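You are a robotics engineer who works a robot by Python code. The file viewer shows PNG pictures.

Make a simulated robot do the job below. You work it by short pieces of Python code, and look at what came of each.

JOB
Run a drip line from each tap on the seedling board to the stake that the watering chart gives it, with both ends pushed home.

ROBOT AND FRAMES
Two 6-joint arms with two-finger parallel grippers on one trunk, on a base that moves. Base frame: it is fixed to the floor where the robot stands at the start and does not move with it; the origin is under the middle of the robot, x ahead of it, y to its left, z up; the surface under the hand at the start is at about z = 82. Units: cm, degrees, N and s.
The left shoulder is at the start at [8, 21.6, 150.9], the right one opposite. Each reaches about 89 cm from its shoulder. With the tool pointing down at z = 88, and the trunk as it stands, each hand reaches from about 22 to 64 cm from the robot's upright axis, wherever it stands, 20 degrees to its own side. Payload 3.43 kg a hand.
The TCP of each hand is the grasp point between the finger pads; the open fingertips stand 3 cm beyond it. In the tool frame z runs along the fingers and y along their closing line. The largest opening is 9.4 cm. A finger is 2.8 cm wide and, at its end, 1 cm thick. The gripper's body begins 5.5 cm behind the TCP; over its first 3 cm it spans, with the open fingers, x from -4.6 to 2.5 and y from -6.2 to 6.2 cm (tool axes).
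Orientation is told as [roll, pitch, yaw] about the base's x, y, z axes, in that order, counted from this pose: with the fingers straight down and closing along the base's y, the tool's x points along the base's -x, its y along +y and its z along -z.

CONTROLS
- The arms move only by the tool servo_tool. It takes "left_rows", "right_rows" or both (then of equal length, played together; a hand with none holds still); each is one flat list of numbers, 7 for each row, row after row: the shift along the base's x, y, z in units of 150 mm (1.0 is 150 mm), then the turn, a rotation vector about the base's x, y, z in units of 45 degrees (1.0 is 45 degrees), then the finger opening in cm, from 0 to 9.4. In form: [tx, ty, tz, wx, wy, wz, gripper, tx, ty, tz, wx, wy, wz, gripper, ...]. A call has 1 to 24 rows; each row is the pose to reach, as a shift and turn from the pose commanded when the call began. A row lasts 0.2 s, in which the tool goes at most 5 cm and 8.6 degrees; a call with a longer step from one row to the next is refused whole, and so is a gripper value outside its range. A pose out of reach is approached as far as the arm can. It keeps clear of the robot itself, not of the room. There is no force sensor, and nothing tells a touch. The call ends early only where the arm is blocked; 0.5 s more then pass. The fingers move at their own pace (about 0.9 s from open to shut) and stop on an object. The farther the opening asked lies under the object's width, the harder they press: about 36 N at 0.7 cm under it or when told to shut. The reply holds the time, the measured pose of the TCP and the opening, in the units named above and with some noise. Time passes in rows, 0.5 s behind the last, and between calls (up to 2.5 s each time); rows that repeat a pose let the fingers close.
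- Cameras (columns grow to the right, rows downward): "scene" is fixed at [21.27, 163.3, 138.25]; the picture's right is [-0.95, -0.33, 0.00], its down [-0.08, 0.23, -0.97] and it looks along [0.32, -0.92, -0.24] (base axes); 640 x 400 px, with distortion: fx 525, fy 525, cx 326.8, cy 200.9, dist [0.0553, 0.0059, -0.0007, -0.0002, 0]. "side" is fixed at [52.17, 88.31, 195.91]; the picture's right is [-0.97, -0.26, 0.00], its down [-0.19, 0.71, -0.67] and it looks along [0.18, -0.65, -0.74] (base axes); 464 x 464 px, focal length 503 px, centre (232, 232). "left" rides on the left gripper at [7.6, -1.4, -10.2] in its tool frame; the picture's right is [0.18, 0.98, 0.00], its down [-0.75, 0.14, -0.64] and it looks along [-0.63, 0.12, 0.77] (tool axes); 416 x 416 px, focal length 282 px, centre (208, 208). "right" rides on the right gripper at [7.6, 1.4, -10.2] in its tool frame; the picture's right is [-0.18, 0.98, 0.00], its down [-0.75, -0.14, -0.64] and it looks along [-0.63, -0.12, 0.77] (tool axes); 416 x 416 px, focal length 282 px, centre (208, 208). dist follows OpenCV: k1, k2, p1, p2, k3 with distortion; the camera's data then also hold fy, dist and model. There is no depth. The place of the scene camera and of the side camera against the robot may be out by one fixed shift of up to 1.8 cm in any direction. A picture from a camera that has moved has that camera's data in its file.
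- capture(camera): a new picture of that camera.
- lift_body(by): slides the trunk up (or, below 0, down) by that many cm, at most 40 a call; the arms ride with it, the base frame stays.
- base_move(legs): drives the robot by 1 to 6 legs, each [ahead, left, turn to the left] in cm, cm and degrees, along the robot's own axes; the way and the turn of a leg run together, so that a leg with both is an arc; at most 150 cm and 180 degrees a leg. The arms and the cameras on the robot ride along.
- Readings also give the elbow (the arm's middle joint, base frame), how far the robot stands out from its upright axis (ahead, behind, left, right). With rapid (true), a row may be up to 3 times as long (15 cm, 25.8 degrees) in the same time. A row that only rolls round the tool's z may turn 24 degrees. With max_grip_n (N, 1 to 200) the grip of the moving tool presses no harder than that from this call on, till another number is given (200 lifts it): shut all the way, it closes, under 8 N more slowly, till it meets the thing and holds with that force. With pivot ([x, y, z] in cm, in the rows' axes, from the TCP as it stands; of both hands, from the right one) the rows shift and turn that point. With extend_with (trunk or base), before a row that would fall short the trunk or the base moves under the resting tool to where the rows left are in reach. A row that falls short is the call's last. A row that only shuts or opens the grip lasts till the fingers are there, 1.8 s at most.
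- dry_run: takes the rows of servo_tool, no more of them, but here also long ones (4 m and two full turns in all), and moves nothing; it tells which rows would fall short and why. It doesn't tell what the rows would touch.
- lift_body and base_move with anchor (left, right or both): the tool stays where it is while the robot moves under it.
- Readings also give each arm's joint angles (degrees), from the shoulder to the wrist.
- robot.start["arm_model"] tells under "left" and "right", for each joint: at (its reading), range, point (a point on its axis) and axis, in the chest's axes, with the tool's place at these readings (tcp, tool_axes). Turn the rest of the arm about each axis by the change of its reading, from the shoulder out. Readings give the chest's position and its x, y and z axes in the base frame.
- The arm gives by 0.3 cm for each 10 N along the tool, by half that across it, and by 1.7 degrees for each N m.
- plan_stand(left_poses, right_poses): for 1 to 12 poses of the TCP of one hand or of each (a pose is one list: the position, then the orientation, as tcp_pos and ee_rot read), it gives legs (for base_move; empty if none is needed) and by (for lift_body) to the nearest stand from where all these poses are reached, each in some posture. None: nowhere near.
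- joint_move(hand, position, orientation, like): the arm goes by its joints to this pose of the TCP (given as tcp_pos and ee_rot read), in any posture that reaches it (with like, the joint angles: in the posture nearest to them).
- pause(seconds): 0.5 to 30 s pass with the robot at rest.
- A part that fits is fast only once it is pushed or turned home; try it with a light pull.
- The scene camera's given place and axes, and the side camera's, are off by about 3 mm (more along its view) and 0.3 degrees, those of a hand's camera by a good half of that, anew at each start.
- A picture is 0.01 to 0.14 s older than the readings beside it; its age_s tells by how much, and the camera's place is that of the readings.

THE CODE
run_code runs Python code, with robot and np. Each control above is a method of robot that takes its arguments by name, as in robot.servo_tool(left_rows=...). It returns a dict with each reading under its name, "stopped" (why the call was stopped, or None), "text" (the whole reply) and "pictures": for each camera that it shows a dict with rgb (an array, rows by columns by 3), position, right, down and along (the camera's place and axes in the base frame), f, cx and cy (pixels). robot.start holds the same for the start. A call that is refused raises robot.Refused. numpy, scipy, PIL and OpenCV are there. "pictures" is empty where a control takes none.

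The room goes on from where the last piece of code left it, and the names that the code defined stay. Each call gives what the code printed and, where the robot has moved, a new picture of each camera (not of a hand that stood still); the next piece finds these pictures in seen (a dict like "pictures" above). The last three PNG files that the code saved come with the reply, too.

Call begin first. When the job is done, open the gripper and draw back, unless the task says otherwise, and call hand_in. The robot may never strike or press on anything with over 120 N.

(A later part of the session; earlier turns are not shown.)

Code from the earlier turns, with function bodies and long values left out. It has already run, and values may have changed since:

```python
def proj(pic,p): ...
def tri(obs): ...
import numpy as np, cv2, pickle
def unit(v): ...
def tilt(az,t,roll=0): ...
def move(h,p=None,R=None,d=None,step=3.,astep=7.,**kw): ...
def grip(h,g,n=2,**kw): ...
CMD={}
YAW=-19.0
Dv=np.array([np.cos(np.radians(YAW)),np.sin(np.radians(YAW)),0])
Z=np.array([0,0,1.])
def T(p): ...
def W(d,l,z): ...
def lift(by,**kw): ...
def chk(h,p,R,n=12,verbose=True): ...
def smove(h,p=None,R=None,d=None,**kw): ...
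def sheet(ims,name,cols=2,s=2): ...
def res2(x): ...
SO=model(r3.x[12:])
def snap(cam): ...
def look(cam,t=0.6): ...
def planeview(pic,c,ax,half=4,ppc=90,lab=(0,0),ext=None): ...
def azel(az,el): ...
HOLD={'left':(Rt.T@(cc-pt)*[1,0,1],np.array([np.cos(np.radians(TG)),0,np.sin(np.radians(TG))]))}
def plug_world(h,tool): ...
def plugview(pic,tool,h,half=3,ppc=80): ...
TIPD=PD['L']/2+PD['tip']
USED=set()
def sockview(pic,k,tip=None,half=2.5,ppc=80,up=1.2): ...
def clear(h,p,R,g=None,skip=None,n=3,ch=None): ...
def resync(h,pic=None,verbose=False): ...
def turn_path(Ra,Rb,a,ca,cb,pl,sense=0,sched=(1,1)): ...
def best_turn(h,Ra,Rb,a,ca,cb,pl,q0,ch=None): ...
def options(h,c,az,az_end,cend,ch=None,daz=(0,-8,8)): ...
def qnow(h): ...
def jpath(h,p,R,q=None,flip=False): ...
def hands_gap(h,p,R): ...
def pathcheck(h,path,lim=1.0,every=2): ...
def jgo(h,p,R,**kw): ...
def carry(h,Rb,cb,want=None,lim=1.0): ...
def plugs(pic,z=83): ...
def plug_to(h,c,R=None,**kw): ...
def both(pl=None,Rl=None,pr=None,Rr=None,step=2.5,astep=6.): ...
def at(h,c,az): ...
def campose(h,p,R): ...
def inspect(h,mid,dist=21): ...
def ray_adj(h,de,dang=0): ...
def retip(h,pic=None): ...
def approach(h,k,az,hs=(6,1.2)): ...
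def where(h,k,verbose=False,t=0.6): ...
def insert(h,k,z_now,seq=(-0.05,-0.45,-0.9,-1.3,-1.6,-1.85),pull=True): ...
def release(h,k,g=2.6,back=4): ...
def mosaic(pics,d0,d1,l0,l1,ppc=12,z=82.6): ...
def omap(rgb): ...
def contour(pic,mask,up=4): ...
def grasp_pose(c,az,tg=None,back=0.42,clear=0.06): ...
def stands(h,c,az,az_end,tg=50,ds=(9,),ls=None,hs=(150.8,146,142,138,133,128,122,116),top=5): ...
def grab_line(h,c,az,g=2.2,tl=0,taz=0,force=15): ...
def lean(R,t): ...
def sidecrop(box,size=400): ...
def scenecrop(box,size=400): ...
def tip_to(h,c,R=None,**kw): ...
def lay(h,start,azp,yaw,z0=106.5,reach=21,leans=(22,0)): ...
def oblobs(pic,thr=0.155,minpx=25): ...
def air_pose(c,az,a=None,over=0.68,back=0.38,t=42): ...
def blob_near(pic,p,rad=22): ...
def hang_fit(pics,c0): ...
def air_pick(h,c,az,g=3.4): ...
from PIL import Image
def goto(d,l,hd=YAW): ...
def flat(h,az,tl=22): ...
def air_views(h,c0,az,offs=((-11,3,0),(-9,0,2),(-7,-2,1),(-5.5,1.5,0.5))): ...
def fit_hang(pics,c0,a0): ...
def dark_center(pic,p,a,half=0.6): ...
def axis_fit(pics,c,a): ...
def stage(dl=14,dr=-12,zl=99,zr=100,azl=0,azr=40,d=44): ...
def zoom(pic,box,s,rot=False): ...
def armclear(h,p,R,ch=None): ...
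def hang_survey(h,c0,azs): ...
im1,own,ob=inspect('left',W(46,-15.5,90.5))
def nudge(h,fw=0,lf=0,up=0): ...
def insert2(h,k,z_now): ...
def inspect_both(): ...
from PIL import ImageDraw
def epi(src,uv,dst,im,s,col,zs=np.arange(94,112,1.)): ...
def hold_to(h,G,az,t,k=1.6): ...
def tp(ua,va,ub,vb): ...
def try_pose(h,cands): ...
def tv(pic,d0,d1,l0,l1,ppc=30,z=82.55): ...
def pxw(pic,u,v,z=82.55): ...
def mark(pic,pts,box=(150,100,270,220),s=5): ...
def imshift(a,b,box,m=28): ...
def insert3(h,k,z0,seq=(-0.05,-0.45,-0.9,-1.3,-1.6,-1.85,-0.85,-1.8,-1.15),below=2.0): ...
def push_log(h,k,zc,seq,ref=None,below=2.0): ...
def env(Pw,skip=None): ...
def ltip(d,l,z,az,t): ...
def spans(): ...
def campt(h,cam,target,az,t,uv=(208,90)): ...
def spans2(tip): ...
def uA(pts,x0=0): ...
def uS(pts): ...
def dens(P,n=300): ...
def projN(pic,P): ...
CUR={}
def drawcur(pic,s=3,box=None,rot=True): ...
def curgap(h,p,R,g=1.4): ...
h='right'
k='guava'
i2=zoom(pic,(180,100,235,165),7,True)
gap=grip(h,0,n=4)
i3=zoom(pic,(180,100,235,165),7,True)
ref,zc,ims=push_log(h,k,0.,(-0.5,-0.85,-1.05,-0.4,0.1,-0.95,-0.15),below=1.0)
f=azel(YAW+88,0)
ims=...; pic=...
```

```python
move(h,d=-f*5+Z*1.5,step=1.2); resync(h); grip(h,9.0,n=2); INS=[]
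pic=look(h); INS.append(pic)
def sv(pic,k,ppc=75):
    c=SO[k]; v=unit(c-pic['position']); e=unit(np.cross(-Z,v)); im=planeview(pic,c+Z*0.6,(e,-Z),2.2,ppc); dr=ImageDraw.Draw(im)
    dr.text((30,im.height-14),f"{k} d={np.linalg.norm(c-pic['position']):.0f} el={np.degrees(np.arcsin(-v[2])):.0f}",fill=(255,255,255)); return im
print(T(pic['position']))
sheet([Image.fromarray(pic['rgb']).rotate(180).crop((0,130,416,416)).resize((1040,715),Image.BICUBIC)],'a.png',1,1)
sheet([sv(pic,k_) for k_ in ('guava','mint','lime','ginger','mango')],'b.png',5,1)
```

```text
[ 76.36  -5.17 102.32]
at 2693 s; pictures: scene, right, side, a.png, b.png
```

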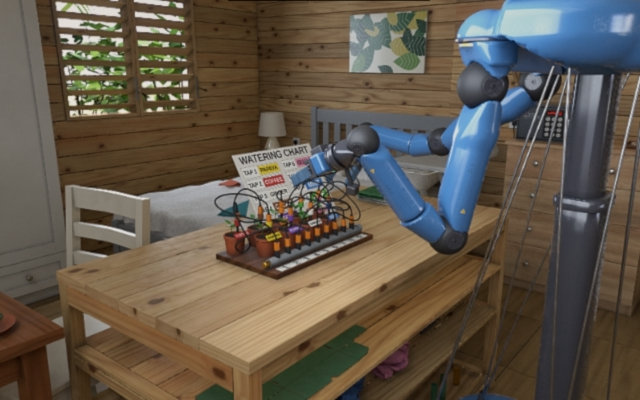

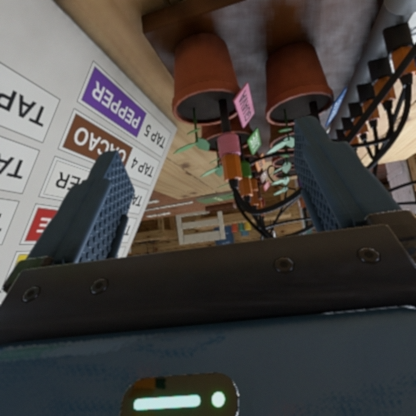

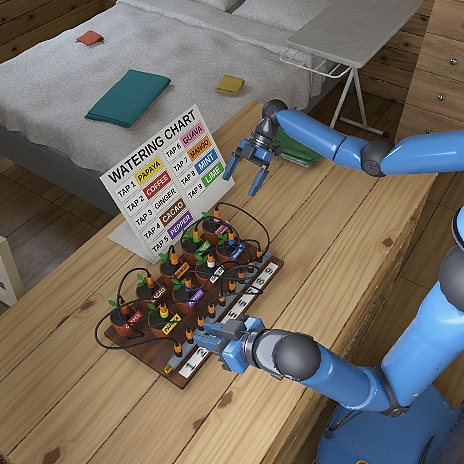

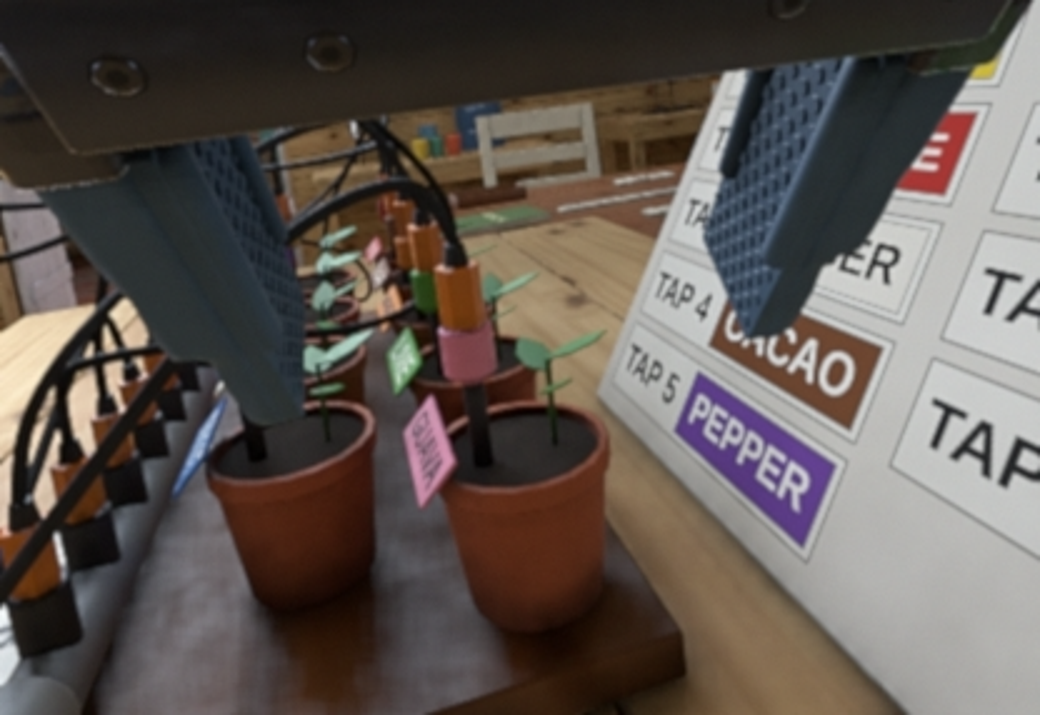

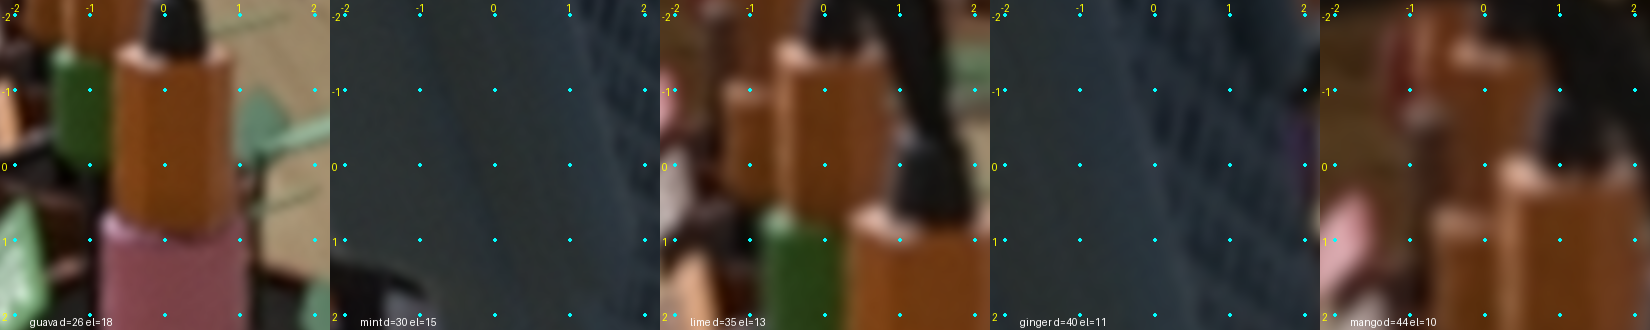

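```python
def avg(h,n=3):
    P_=[look(h,0.6)]+[snap(h) for _ in range(n-1)]; return {**P_[0],'rgb':np.mean([p['rgb'] for p in P_],0).astype(np.uint8)}
smove(h,d=-f*4,step=2)
ims=[]
for az_ in (78,58):
    p,R=campt(h,32,SO['mint'],az_,42,(205,165)); print(T(p),chk(h,p,R),clear(h,p,R,n=1))
    smove(h,p,R,step=2); pic=avg(h); INS.append(pic)
    ims+=[sv(pic,k_) for k_ in ('mint','ginger','lime','mango','pepper')]
sheet(ims,'b.png',5,1)
sheet([Image.fromarray(x['rgb']).rotate(180).crop((58,150,358,380)).resize((900,690),Image.BICUBIC) for x in INS[-2:]],'a.png',2,1)
```

```text
[ 66.18   6.79 101.45] (np.float64(7.8), np.float64(10.0), array([   3.86,   25.2 ,    0.  ,   95.46,   43.88, -107.23,  -63.01])) [(11.9, 'finger', 'pot guava')]
[ 60.67   9.73 101.45] (np.float64(9.0), np.float64(4.1), array([ -2.28,  11.2 ,   0.  , 116.79,  34.  , -99.18, -41.19])) [(11.7, 'finger', 9)]
at 2698 s; pictures: scene, right, side, b.png, a.png
```

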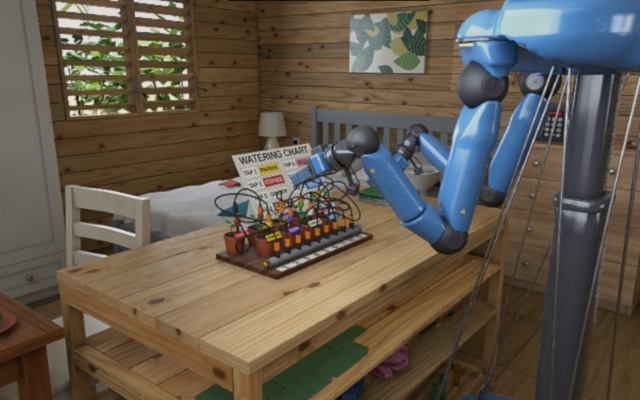

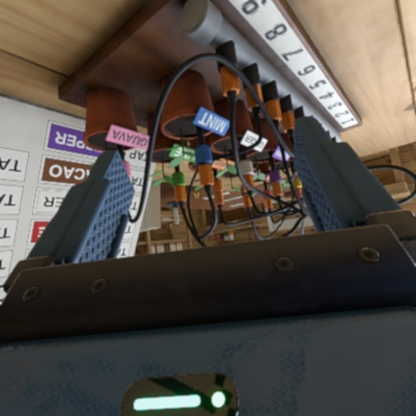

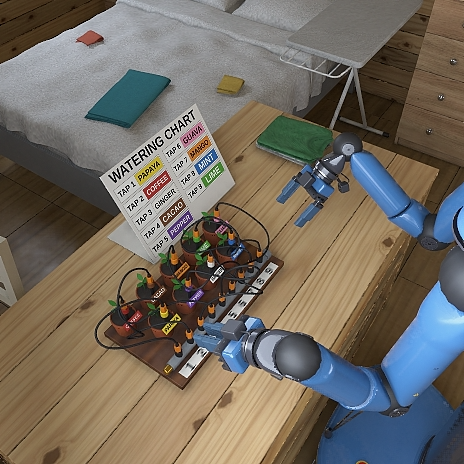

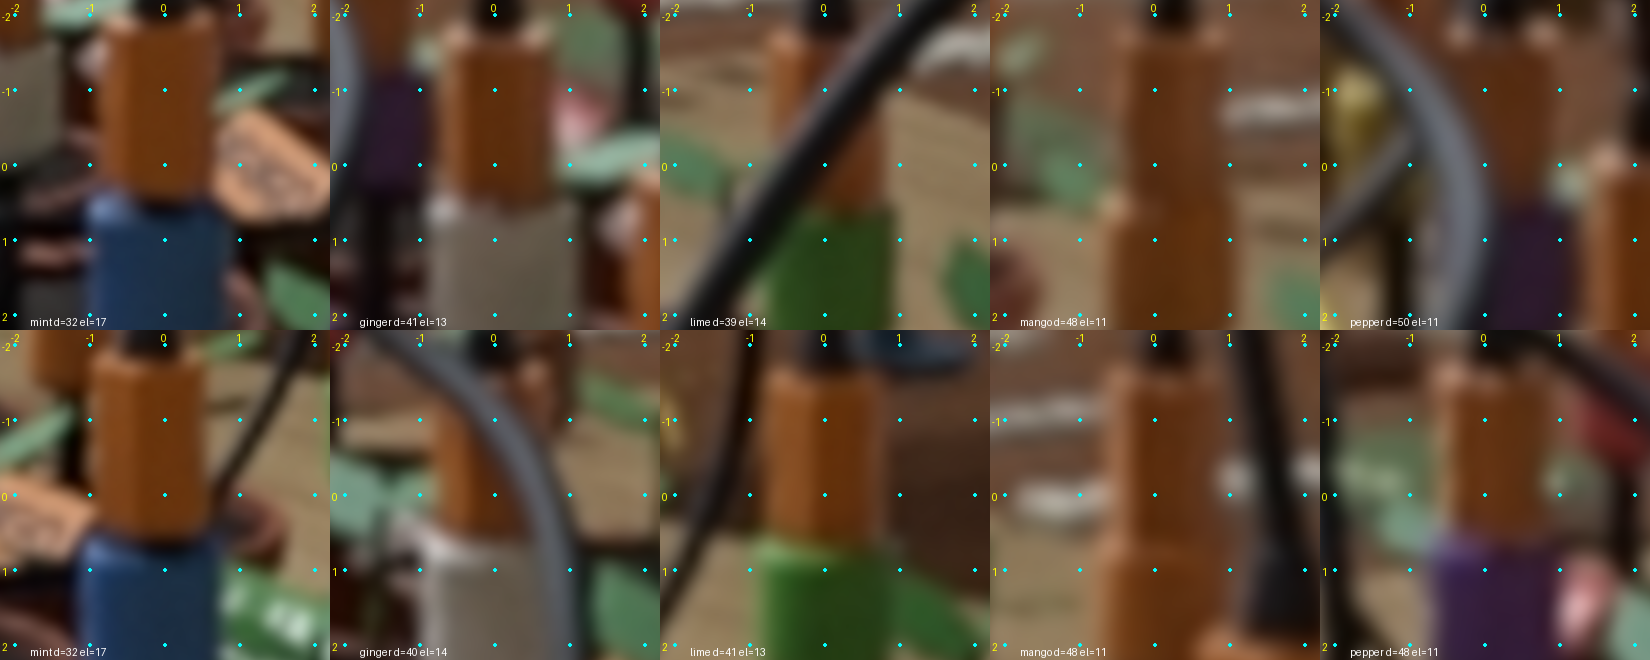

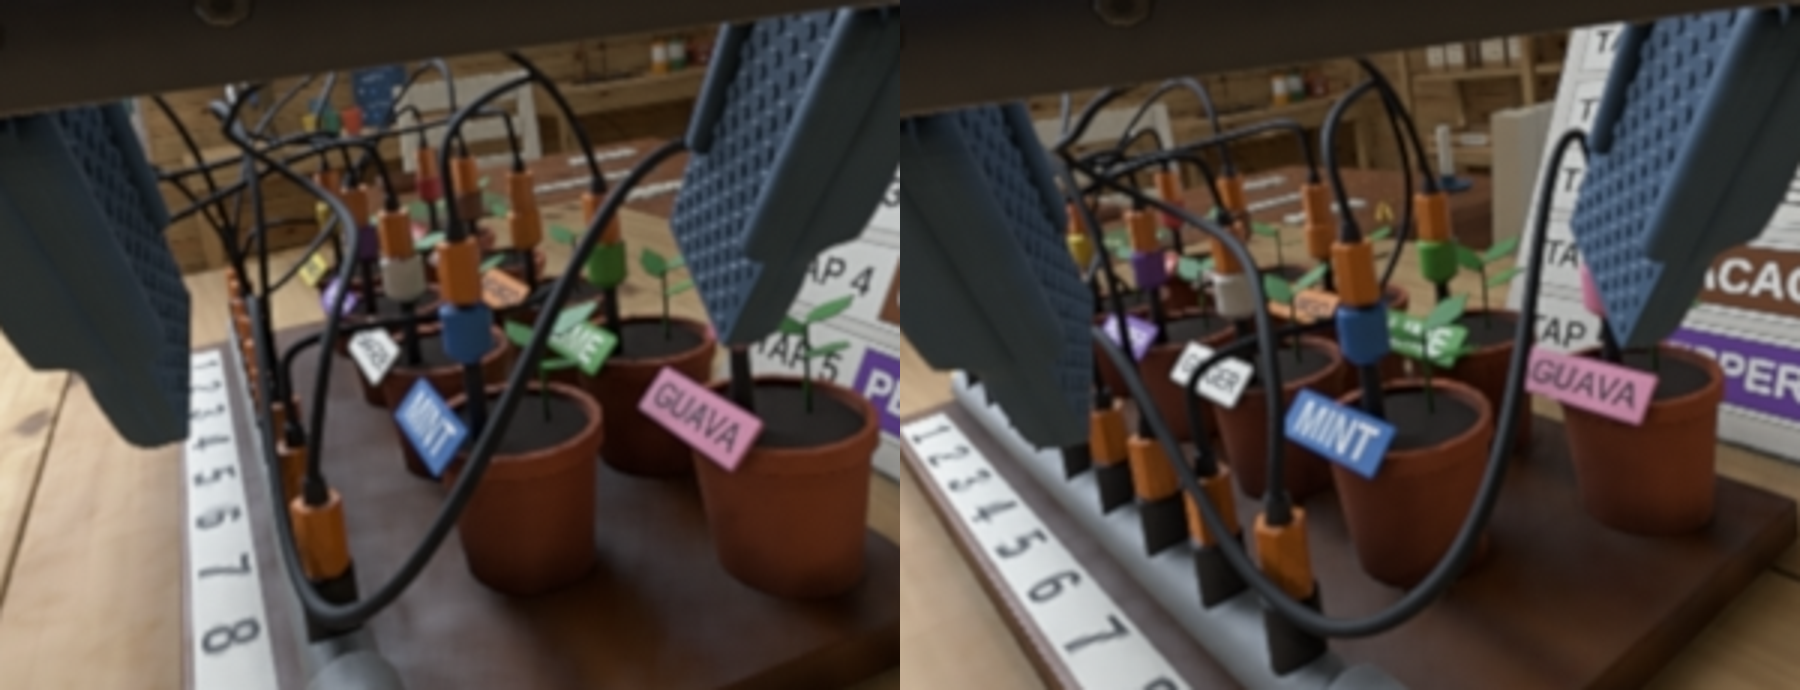

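```python
def uB(pts,x0=0): return np.array([(415.5-(58+(x-x0)/3),415.5-(150+y/3)) for x,y in pts])
us=[uB([(690,145),(640,170),(590,240),(540,340),(490,450),(430,550),(380,605),(330,615),(295,560),(275,450),(258,310)]),uB([(1578,133),(1550,170),(1533,300),(1510,450),(1460,560),(1400,618),(1340,628),(1270,590),(1200,490),(1140,390),(1100,335)],900)]
def match(pa,ua,pb,ub):
    D=dens(ub,200); out=[]
    for i,u in enumerate(ua):
        j0=int(i/(len(ua)-1)*199); best=None
        for j in range(max(0,j0-35),min(200,j0+35)):
            P_,e=tri([(pa,*u),(pb,*D[j])]); s=np.abs(e).sum()
            if best is None or s<best[0]: best=(s,P_)
        out.append(best[1]); print(T(best[1]).round(1),round(best[0],1),end='; ')
    return np.array(out)
P6=match(INS[-2],us[0],INS[-1],us[1]); CUR[6]=dens(P6,120); print()
cm=SO['mint']+Z*(TIPD-0.95+0.18)
for az_ in (70,80,88):
    p,R,hold=air_pose(cm,az_); print(az_,chk(h,p,R)[0],curgap(h,p,R,2.4),curgap(h,p-R[:,2]*5,R,2.4)[6],clear(h,p,R,g=2.4,skip='mint'))
for k_ in ('mint',):
    c_,e=tri([(x,*proj(x,SO[k_])) for x in INS[-2:]])
```

```text
[78.5 18.6 99.8] 0.6; [75.8 17.3 99.6] 0.2; [73.5 16.8 97.9] 0.6; [70.8 15.1 95.9] 0.0; [68.7 14.1 93.8] 0.0; [66.8 14.  91.7] 0.2; [65.4 14.4 90.4] 0.2; [64.5 17.9 88.2] 0.1; [64.  20.6 88.7] 0.7; [64.2 24.4 90.6] 0.6; [65.  32.4 93.6] 0.0; 
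70 17.3 {3: (np.float64(10.2), 'finger'), 5: (np.float64(13.6), 'finger'), 7: (np.float64(7.7), 'finger'), 9: (np.float64(0.1), 'finger'), 6: (np.float64(1.2), 'finger')} (np.float64(2.1), 'finger') [(2.1, 'finger', 'pot mint'), (3.6, 'finger', 'pot guava'), (4.7, 'finger', 8)]
80 16.8 {3: (np.float64(10.6), 'finger'), 5: (np.float64(13.9), 'finger'), 7: (np.float64(7.8), 'finger'), 9: (np.float64(0.1), 'finger'), 6: (np.float64(0.8), 'finger')} (np.float64(1.5), 'finger') [(2.1, 'finger', 'pot mint'), (3.3, 'finger', 'pot guava'), (4.8, 'finger', 'pot lime')]
88 16.4 {3: (np.float64(10.8), 'finger'), 5: (np.float64(14.1), 'finger'), 7: (np.float64(7.9), 'finger'), 9: (np.float64(0.1), 'finger'), 6: (np.float64(0.6), 'finger')} (np.float64(0.9), 'finger') [(2.1, 'finger', 'pot mint'), (3.2, 'finger', 'pot guava'), (4.1, 'body', 'guava')]
at 2698 s; pictures: none, as the robot has not moved
```

```python
us=[uB([(315,490),(325,380),(345,270),(345,220),(310,180),(250,145),(228,120)]),uB([(1275,505),(1272,380),(1262,280),(1235,235),(1170,205),(1090,180),(1060,155)],900)]
P9=match(INS[-2],us[0],INS[-1],us[1]); CUR[9]=dens(P9,120); print()
for az_ in (62,70,80):
    p,R,hold=air_pose(cm,az_); print(az_,curgap(h,p,R,2.4),[curgap(h,p-R[:,2]*s_,R,2.4)[6][0] for s_ in (2,4,6,8)])
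# mint's place from the two views
ob=[(INS[-2],*uB([(463,312)])[0]),(INS[-1],*uB([(1360,313)],900)[0])]; c_,e=tri(ob); print(T(c_),e.round(1),T(SO['mint']))
```

```text
[64.9 20.8 90.6] 0.2; [65.9 21.6 93.8] 0.2; [67.5 23.9 96.7] 0.2; [68.4 27.3 97.9] 0.0; [68.5 35.1 98.6] 0.2; [ 66.1  36.3 100.7] 0.2; [ 65.   33.6 101.6] 7.8; 
62 {3: (np.float64(10.0), 'finger'), 5: (np.float64(13.5), 'finger'), 7: (np.float64(7.7), 'finger'), 9: (np.float64(0.8), 'finger'), 6: (np.float64(1.6), 'finger')} [np.float64(1.9), np.float64(2.2), np.float64(2.7), np.float64(3.7)]
70 {3: (np.float64(10.2), 'finger'), 5: (np.float64(13.6), 'finger'), 7: (np.float64(7.7), 'finger'), 9: (np.float64(1.2), 'finger'), 6: (np.float64(1.2), 'finger')} [np.float64(1.5), np.float64(1.6), np.float64(2.1), np.float64(3.1)]
80 {3: (np.float64(10.6), 'finger'), 5: (np.float64(13.9), 'finger'), 7: (np.float64(7.8), 'finger'), 9: (np.float64(1.6), 'finger'), 6: (np.float64(0.8), 'finger')} [np.float64(1.1), np.float64(1.0), np.float64(1.6), np.float64(2.3)]
Traceback (most recent call last):
  File "code307", line 6, in <module>
    ob=[(INS[-2],*uB([(463,312)])[0]),(INS[-1],*uB([(1360,313)],900)[0])]; c_,e=tri(ob); print(T(c_),e.round(1),T(SO['mint']))
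                                                                                                     ^^^^^^^
AttributeError: 'list' object has no attribute 'round'. Did you mean: 'count'?
at 2698 s; pictures: none, as the robot has not moved
```

```python
print(T(c_),np.round(e,1),T(SO['mint']))
k='mint'; SO[k]=SO[k]-Dv*0.12; cm=SO[k]+Z*(TIPD-0.95+0.18+0.15); az=70
p,R,hold=air_pose(cm,az); grip(h,2.4,n=2)
smove(h,p-R[:,2]*10,R,step=2); resync(h); smove(h,p-R[:,2]*3.5,R,step=1.2); a=look(h); HOLD[h]=hold
sheet([Image.fromarray(a['rgb']).rotate(180).crop((58,130,358,416)).resize((630,600),Image.BICUBIC),sidecrop((180,160,310,290),600),sockview(a,k,ppc=110)],'a.png',3,1)
```

```text
[71.75 24.17 94.11] [[-0.  -0.5]
 [ 0.1  0.5]] [71.76 23.88 94.46]
at 2704 s; pictures: scene, right, side, a.png
```

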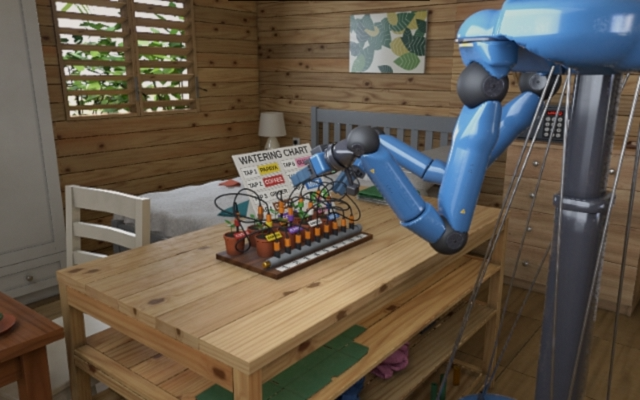

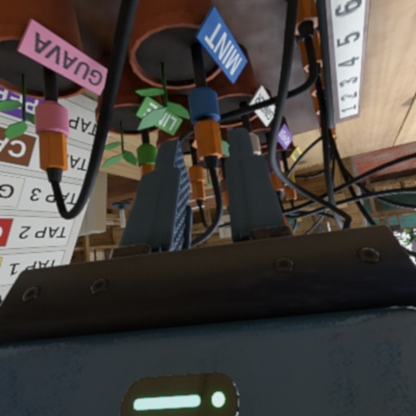

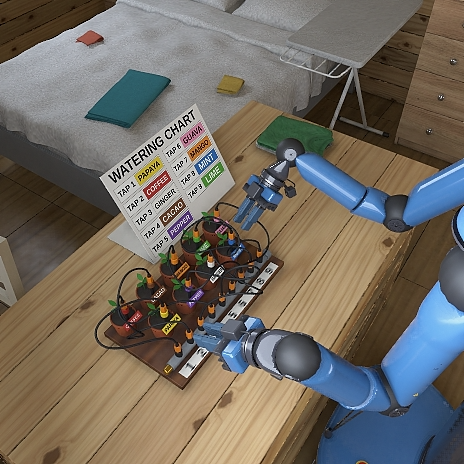

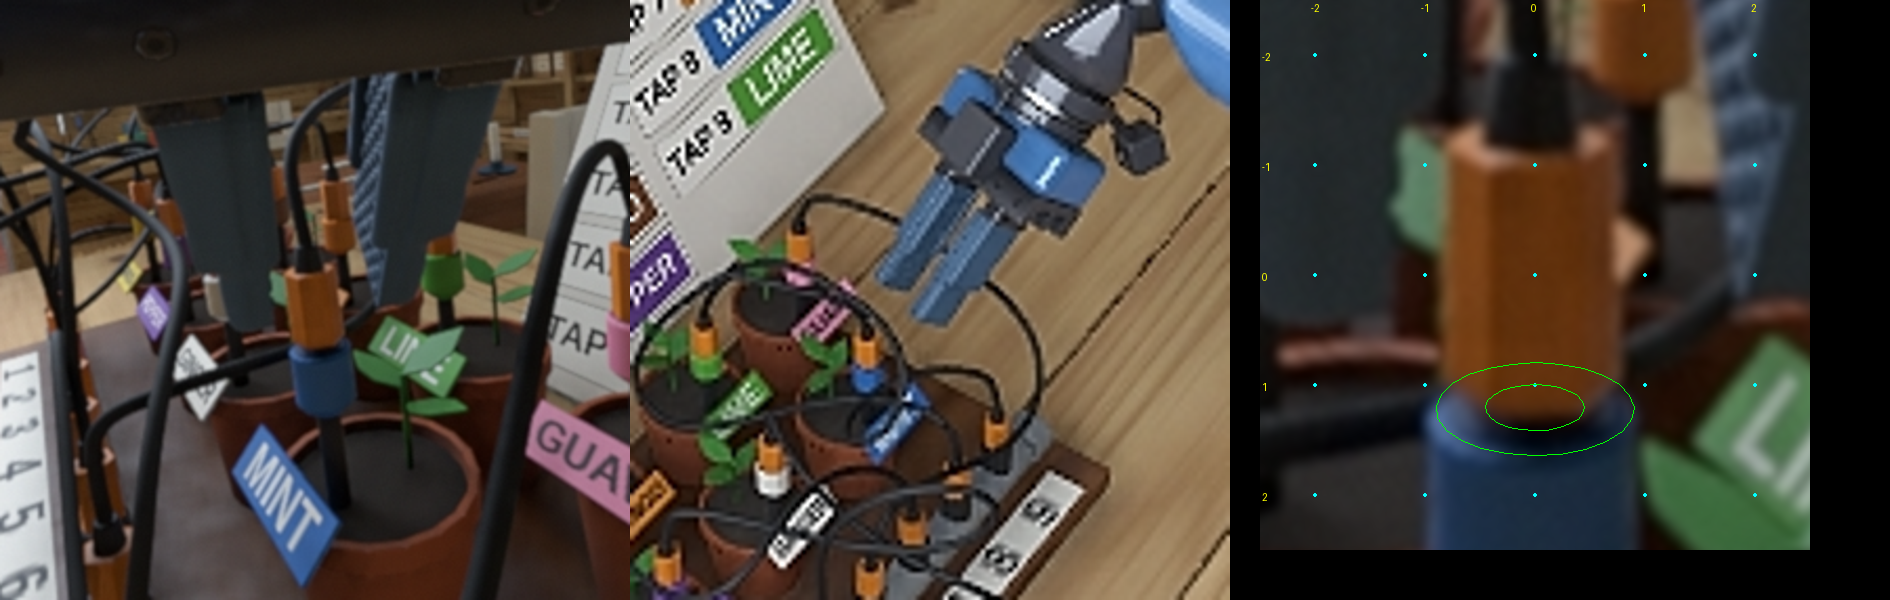

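```python
smove(h,p,R,step=0.8); b=look(h); im,_=plugview(b,b['tool'],h,2.5,90)
sheet([im,zoom(b,(150,100,270,200),4.5,True)],'b.png',2,1); print(T(plug_world(h,b['tool'])[0]),T(cm))
```

```text
[71.68 23.9  95.78] [71.64 23.88 95.89]
at 2706 s; pictures: scene, right, side, b.png
```

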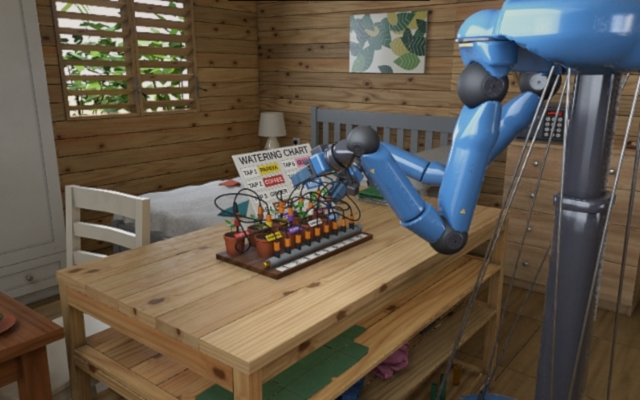

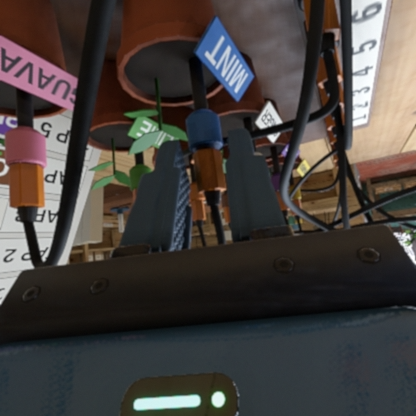

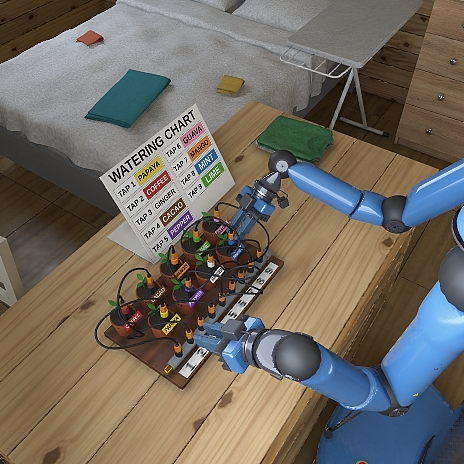

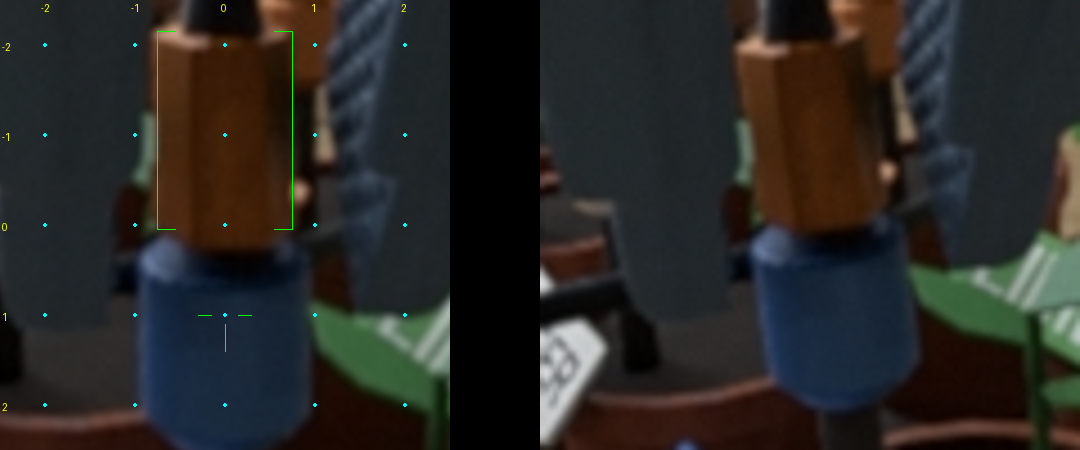

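```python
nudge(h,up=0.12); gap=grip(h,0,n=4); pic=look(h); print(gap); i0=zoom(pic,(180,100,235,165),7,True)
ref,zc,ims=push_log(h,k,0.,(-0.45,-0.8,-1.1,-0.5,-0.05,-1.05,-0.3),below=1.0)
sheet([i0]+ims,'a.png',4,0.9)
```

```text
1.28
-0.45 travel -0.01 side -0.02 0.99 gap 1.28
-0.8 travel 0.1 side -0.02 0.93 gap 1.28
-1.1 travel 0.09 side -0.02 0.92 gap 1.28
-0.5 travel 0.13 side -0.03 0.92 gap 1.28
-0.05 travel 0.16 side -0.02 0.92 gap 1.28
-1.05 travel 0.1 side -0.03 0.92 gap 1.28
-0.3 travel 0.15 side -0.02 0.92 gap 1.28
at 2718 s; pictures: scene, right, side, a.png
```

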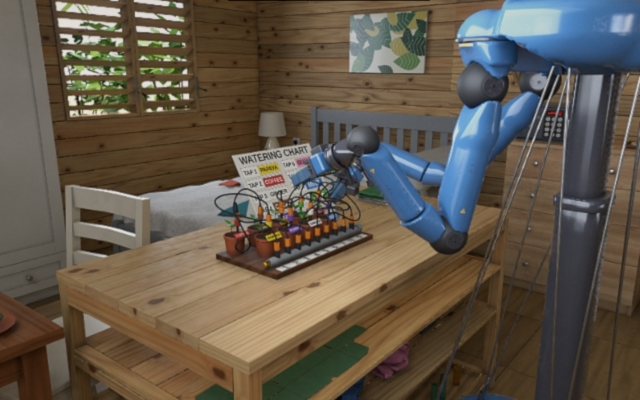

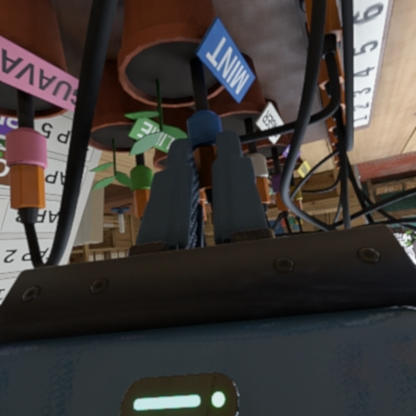

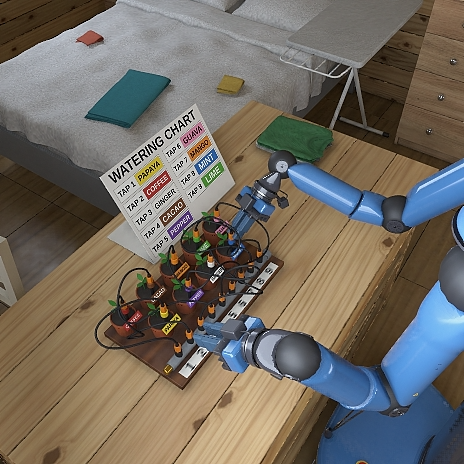

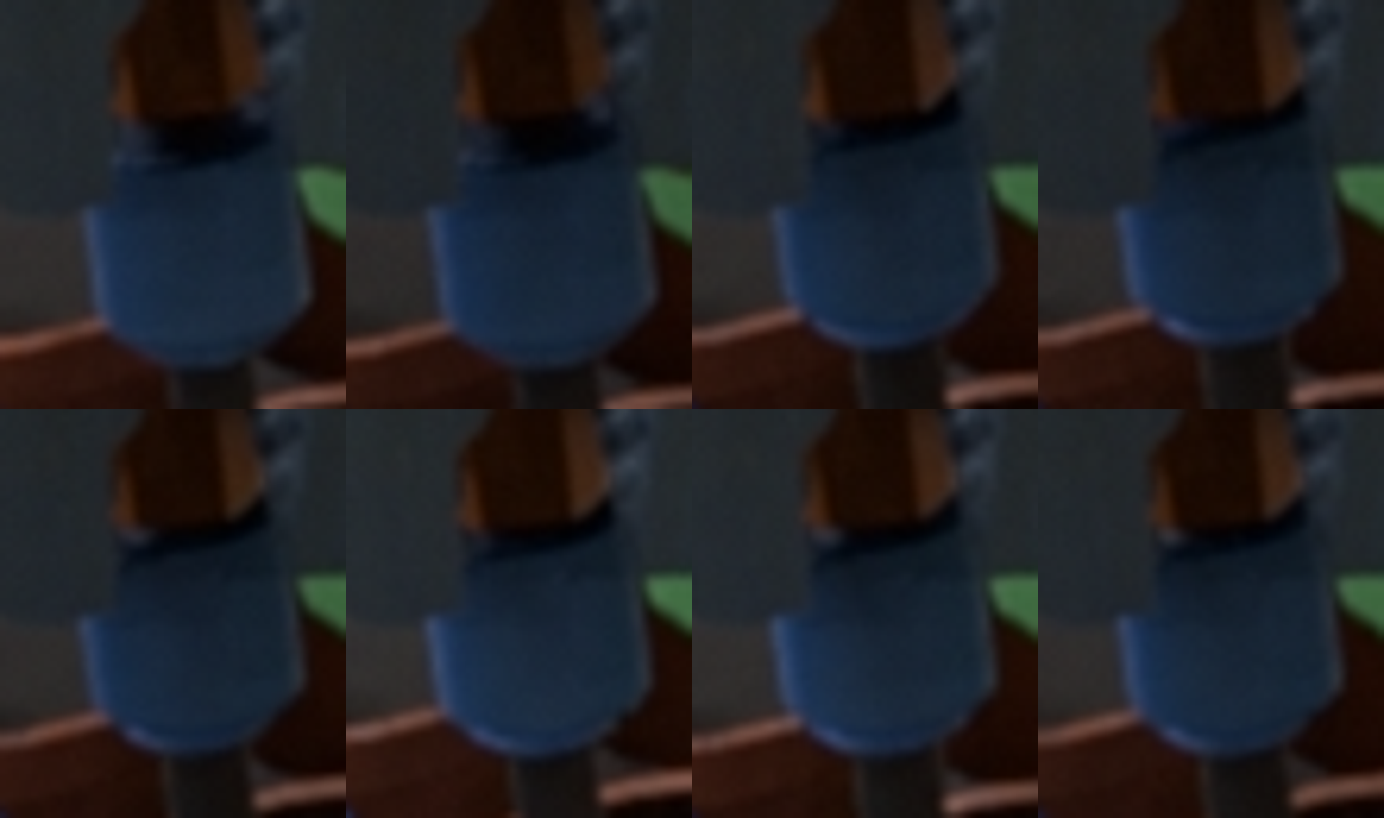

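```python
grip(h,2.4,n=2); R=CMD[h][1]; move(h,d=-R[:,2]*3.5+Z*0.3,step=1.0); a=look(h); s1=sidecrop((180,160,310,290),500)
move(h,d=-R[:,2]*6.5,step=1.2); resync(h); s2=sidecrop((180,160,310,290),500)
sheet([Image.fromarray(a['rgb']).rotate(180).crop((58,130,358,416)).resize((525,500),Image.BICUBIC),sockview(a,k,ppc=100),s1,s2],'a.png',4,0.9)
```

```text
at 2723 s; pictures: scene, right, side, a.png
```

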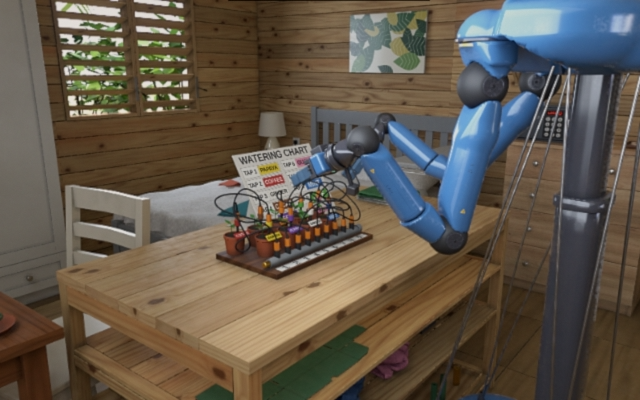

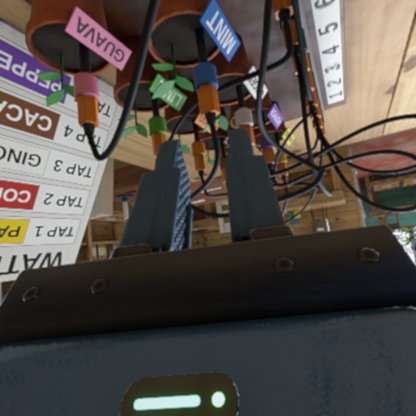

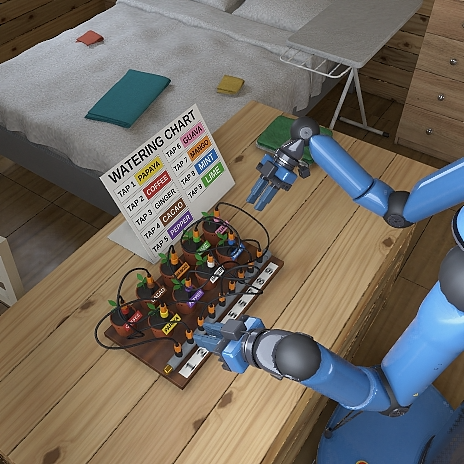

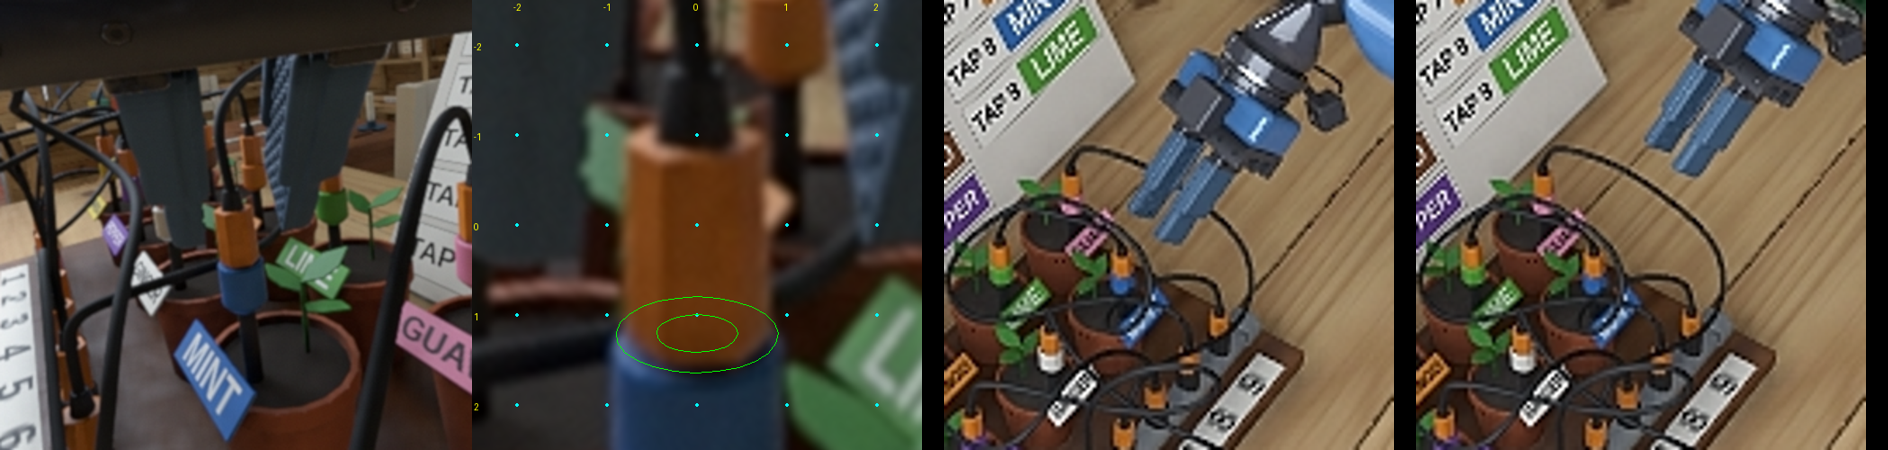

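```python
smove(h,W(62,-2,110),tilt(YAW+35,45,0),step=2.5); grip(h,9,n=1)
lift(6); resync('left'); resync('right'); goto(-5,22)
h='left'; grip(h,9.2,n=2); FR=[]
smove(h,W(44,52,104),tilt(YAW,45,0),step=2.5)
for kk in (2,5,8):
    p,R=campt(h,25,SO[kk],0 if kk<8 else -8,46,(208,165)); print(kk,T(p),chk(h,p,R)[0],clear(h,p,R,n=2),min(v[0] for v in curgap(h,p,R,9.2).values()))
```

```text
base [2.63, 22.15, -18.9] [-4.72 21.8   0.  ]
resync right [-0.04 -0.39 -0.22] 0.2
2 [53.51 50.58 92.16] 20.1 [(6.8, 'finger', 'board'), (7.5, 'finger', 1)] 6.4
5 [53.44 37.13 92.16] 18.6 [(6.9, 'finger', 'board'), (7.4, 'finger', 6)] 1.3
8 [53.35 25.3  92.16] 17.7 [(6.4, 'finger', 'board'), (6.9, 'finger', 7)] 5.5
at 2736 s; pictures: scene, right, left, side
```

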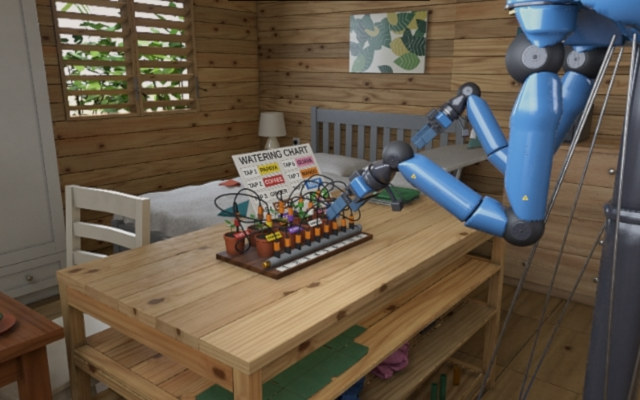

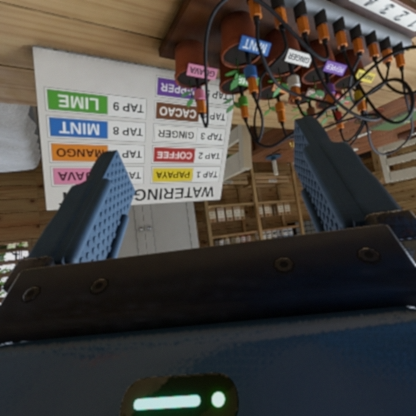

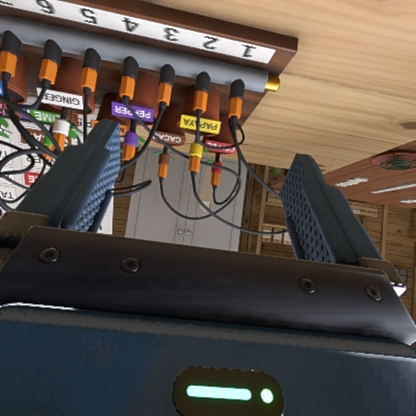

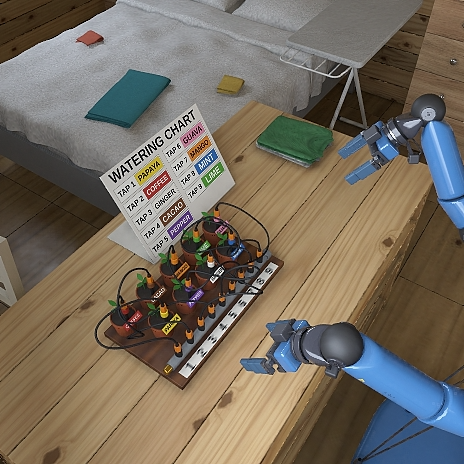

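```python
ims=[]
for kk in (2,5,8):
    p,R=campt(h,27.5,SO[kk],0 if kk<8 else -8,46,(208,165)); smove(h,p,R,step=2); pic=avg(h); FR.append(pic)
    ims+=[sv(pic,j,80) for j in (kk-1,kk,kk+1)]
sheet(ims,'b.png',5,1)
sheet([Image.fromarray(x['rgb']).rotate(180).crop((88,170,328,330)).resize((720,480),Image.BICUBIC) for x in FR],'a.png',2,1)
```

```text
at 2744 s; pictures: scene, left, side, b.png, a.png
```

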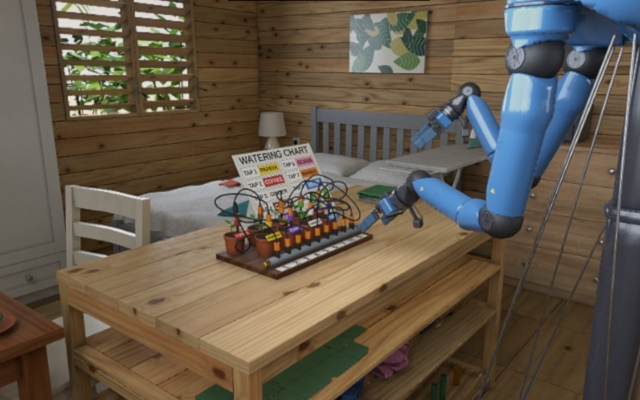

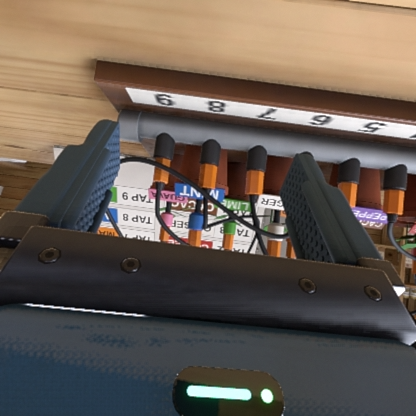

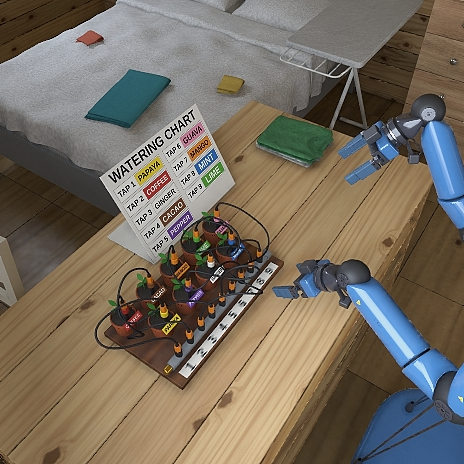

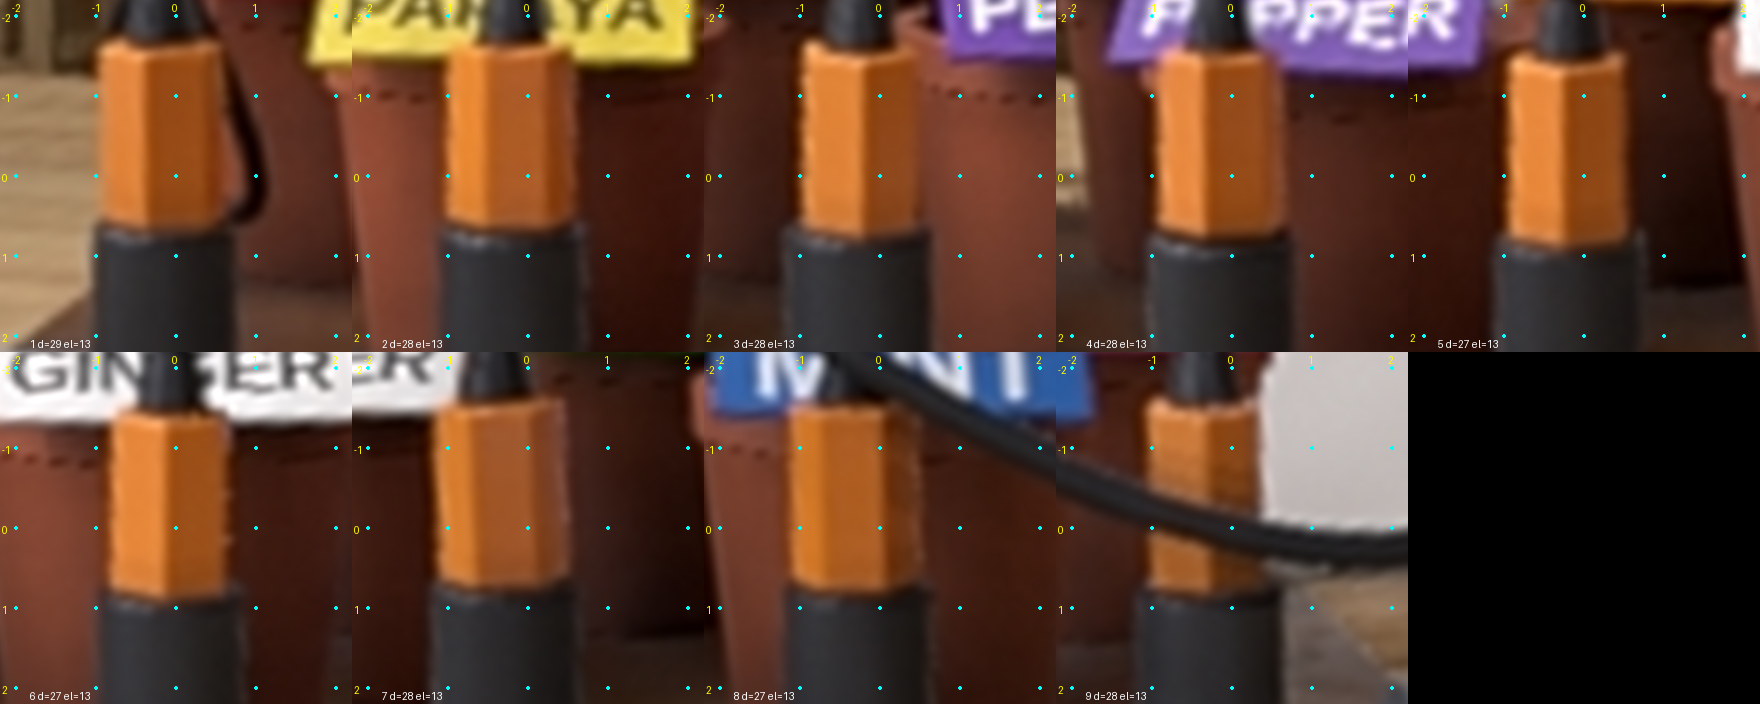

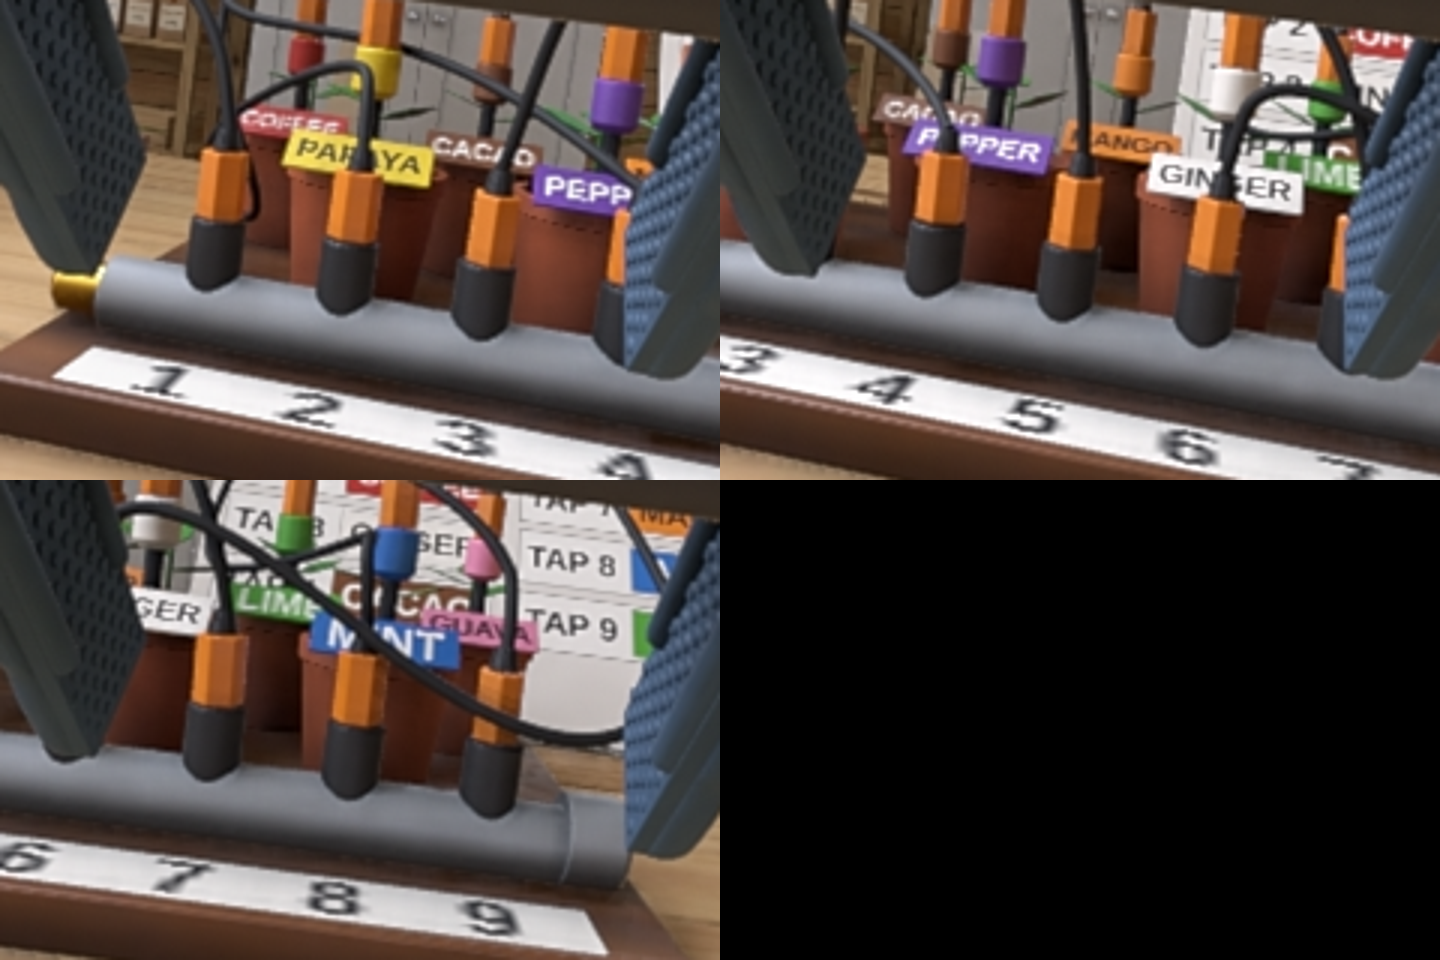

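```python
ims=[sv(FR[i],k_,80) for i,k_ in ((0,'coffee'),(0,'papaya'),(0,'cacao'),(1,'cacao'),(1,'pepper'),(1,'mango'),(1,'ginger'),(2,'lime'),(2,'mint'),(2,'guava'))]
sheet(ims,'a.png',5,1)
for kk in (8,5,2):
    p,R=campt(h,27.5,SO[kk],0 if kk<8 else -8,58,(208,165)); print(kk,T(p),chk(h,p,R)[0],clear(h,p,R,n=2),min(v[0] for v in curgap(h,p,R,9.2).values()))
```

```text
8 [50.28 25.49 89.73] 48.8 [(3.1, 'cam', 'table'), (7.0, 'finger', 'board')] 8.8
5 [50.38 36.89 89.73] 47.0 [(3.1, 'cam', 'table'), (7.6, 'finger', 'board')] 6.3
2 [50.45 50.34 89.73] 44.6 [(3.1, 'cam', 'table'), (7.5, 'finger', 'board')] 9.9
at 2744 s; pictures: a.png
```

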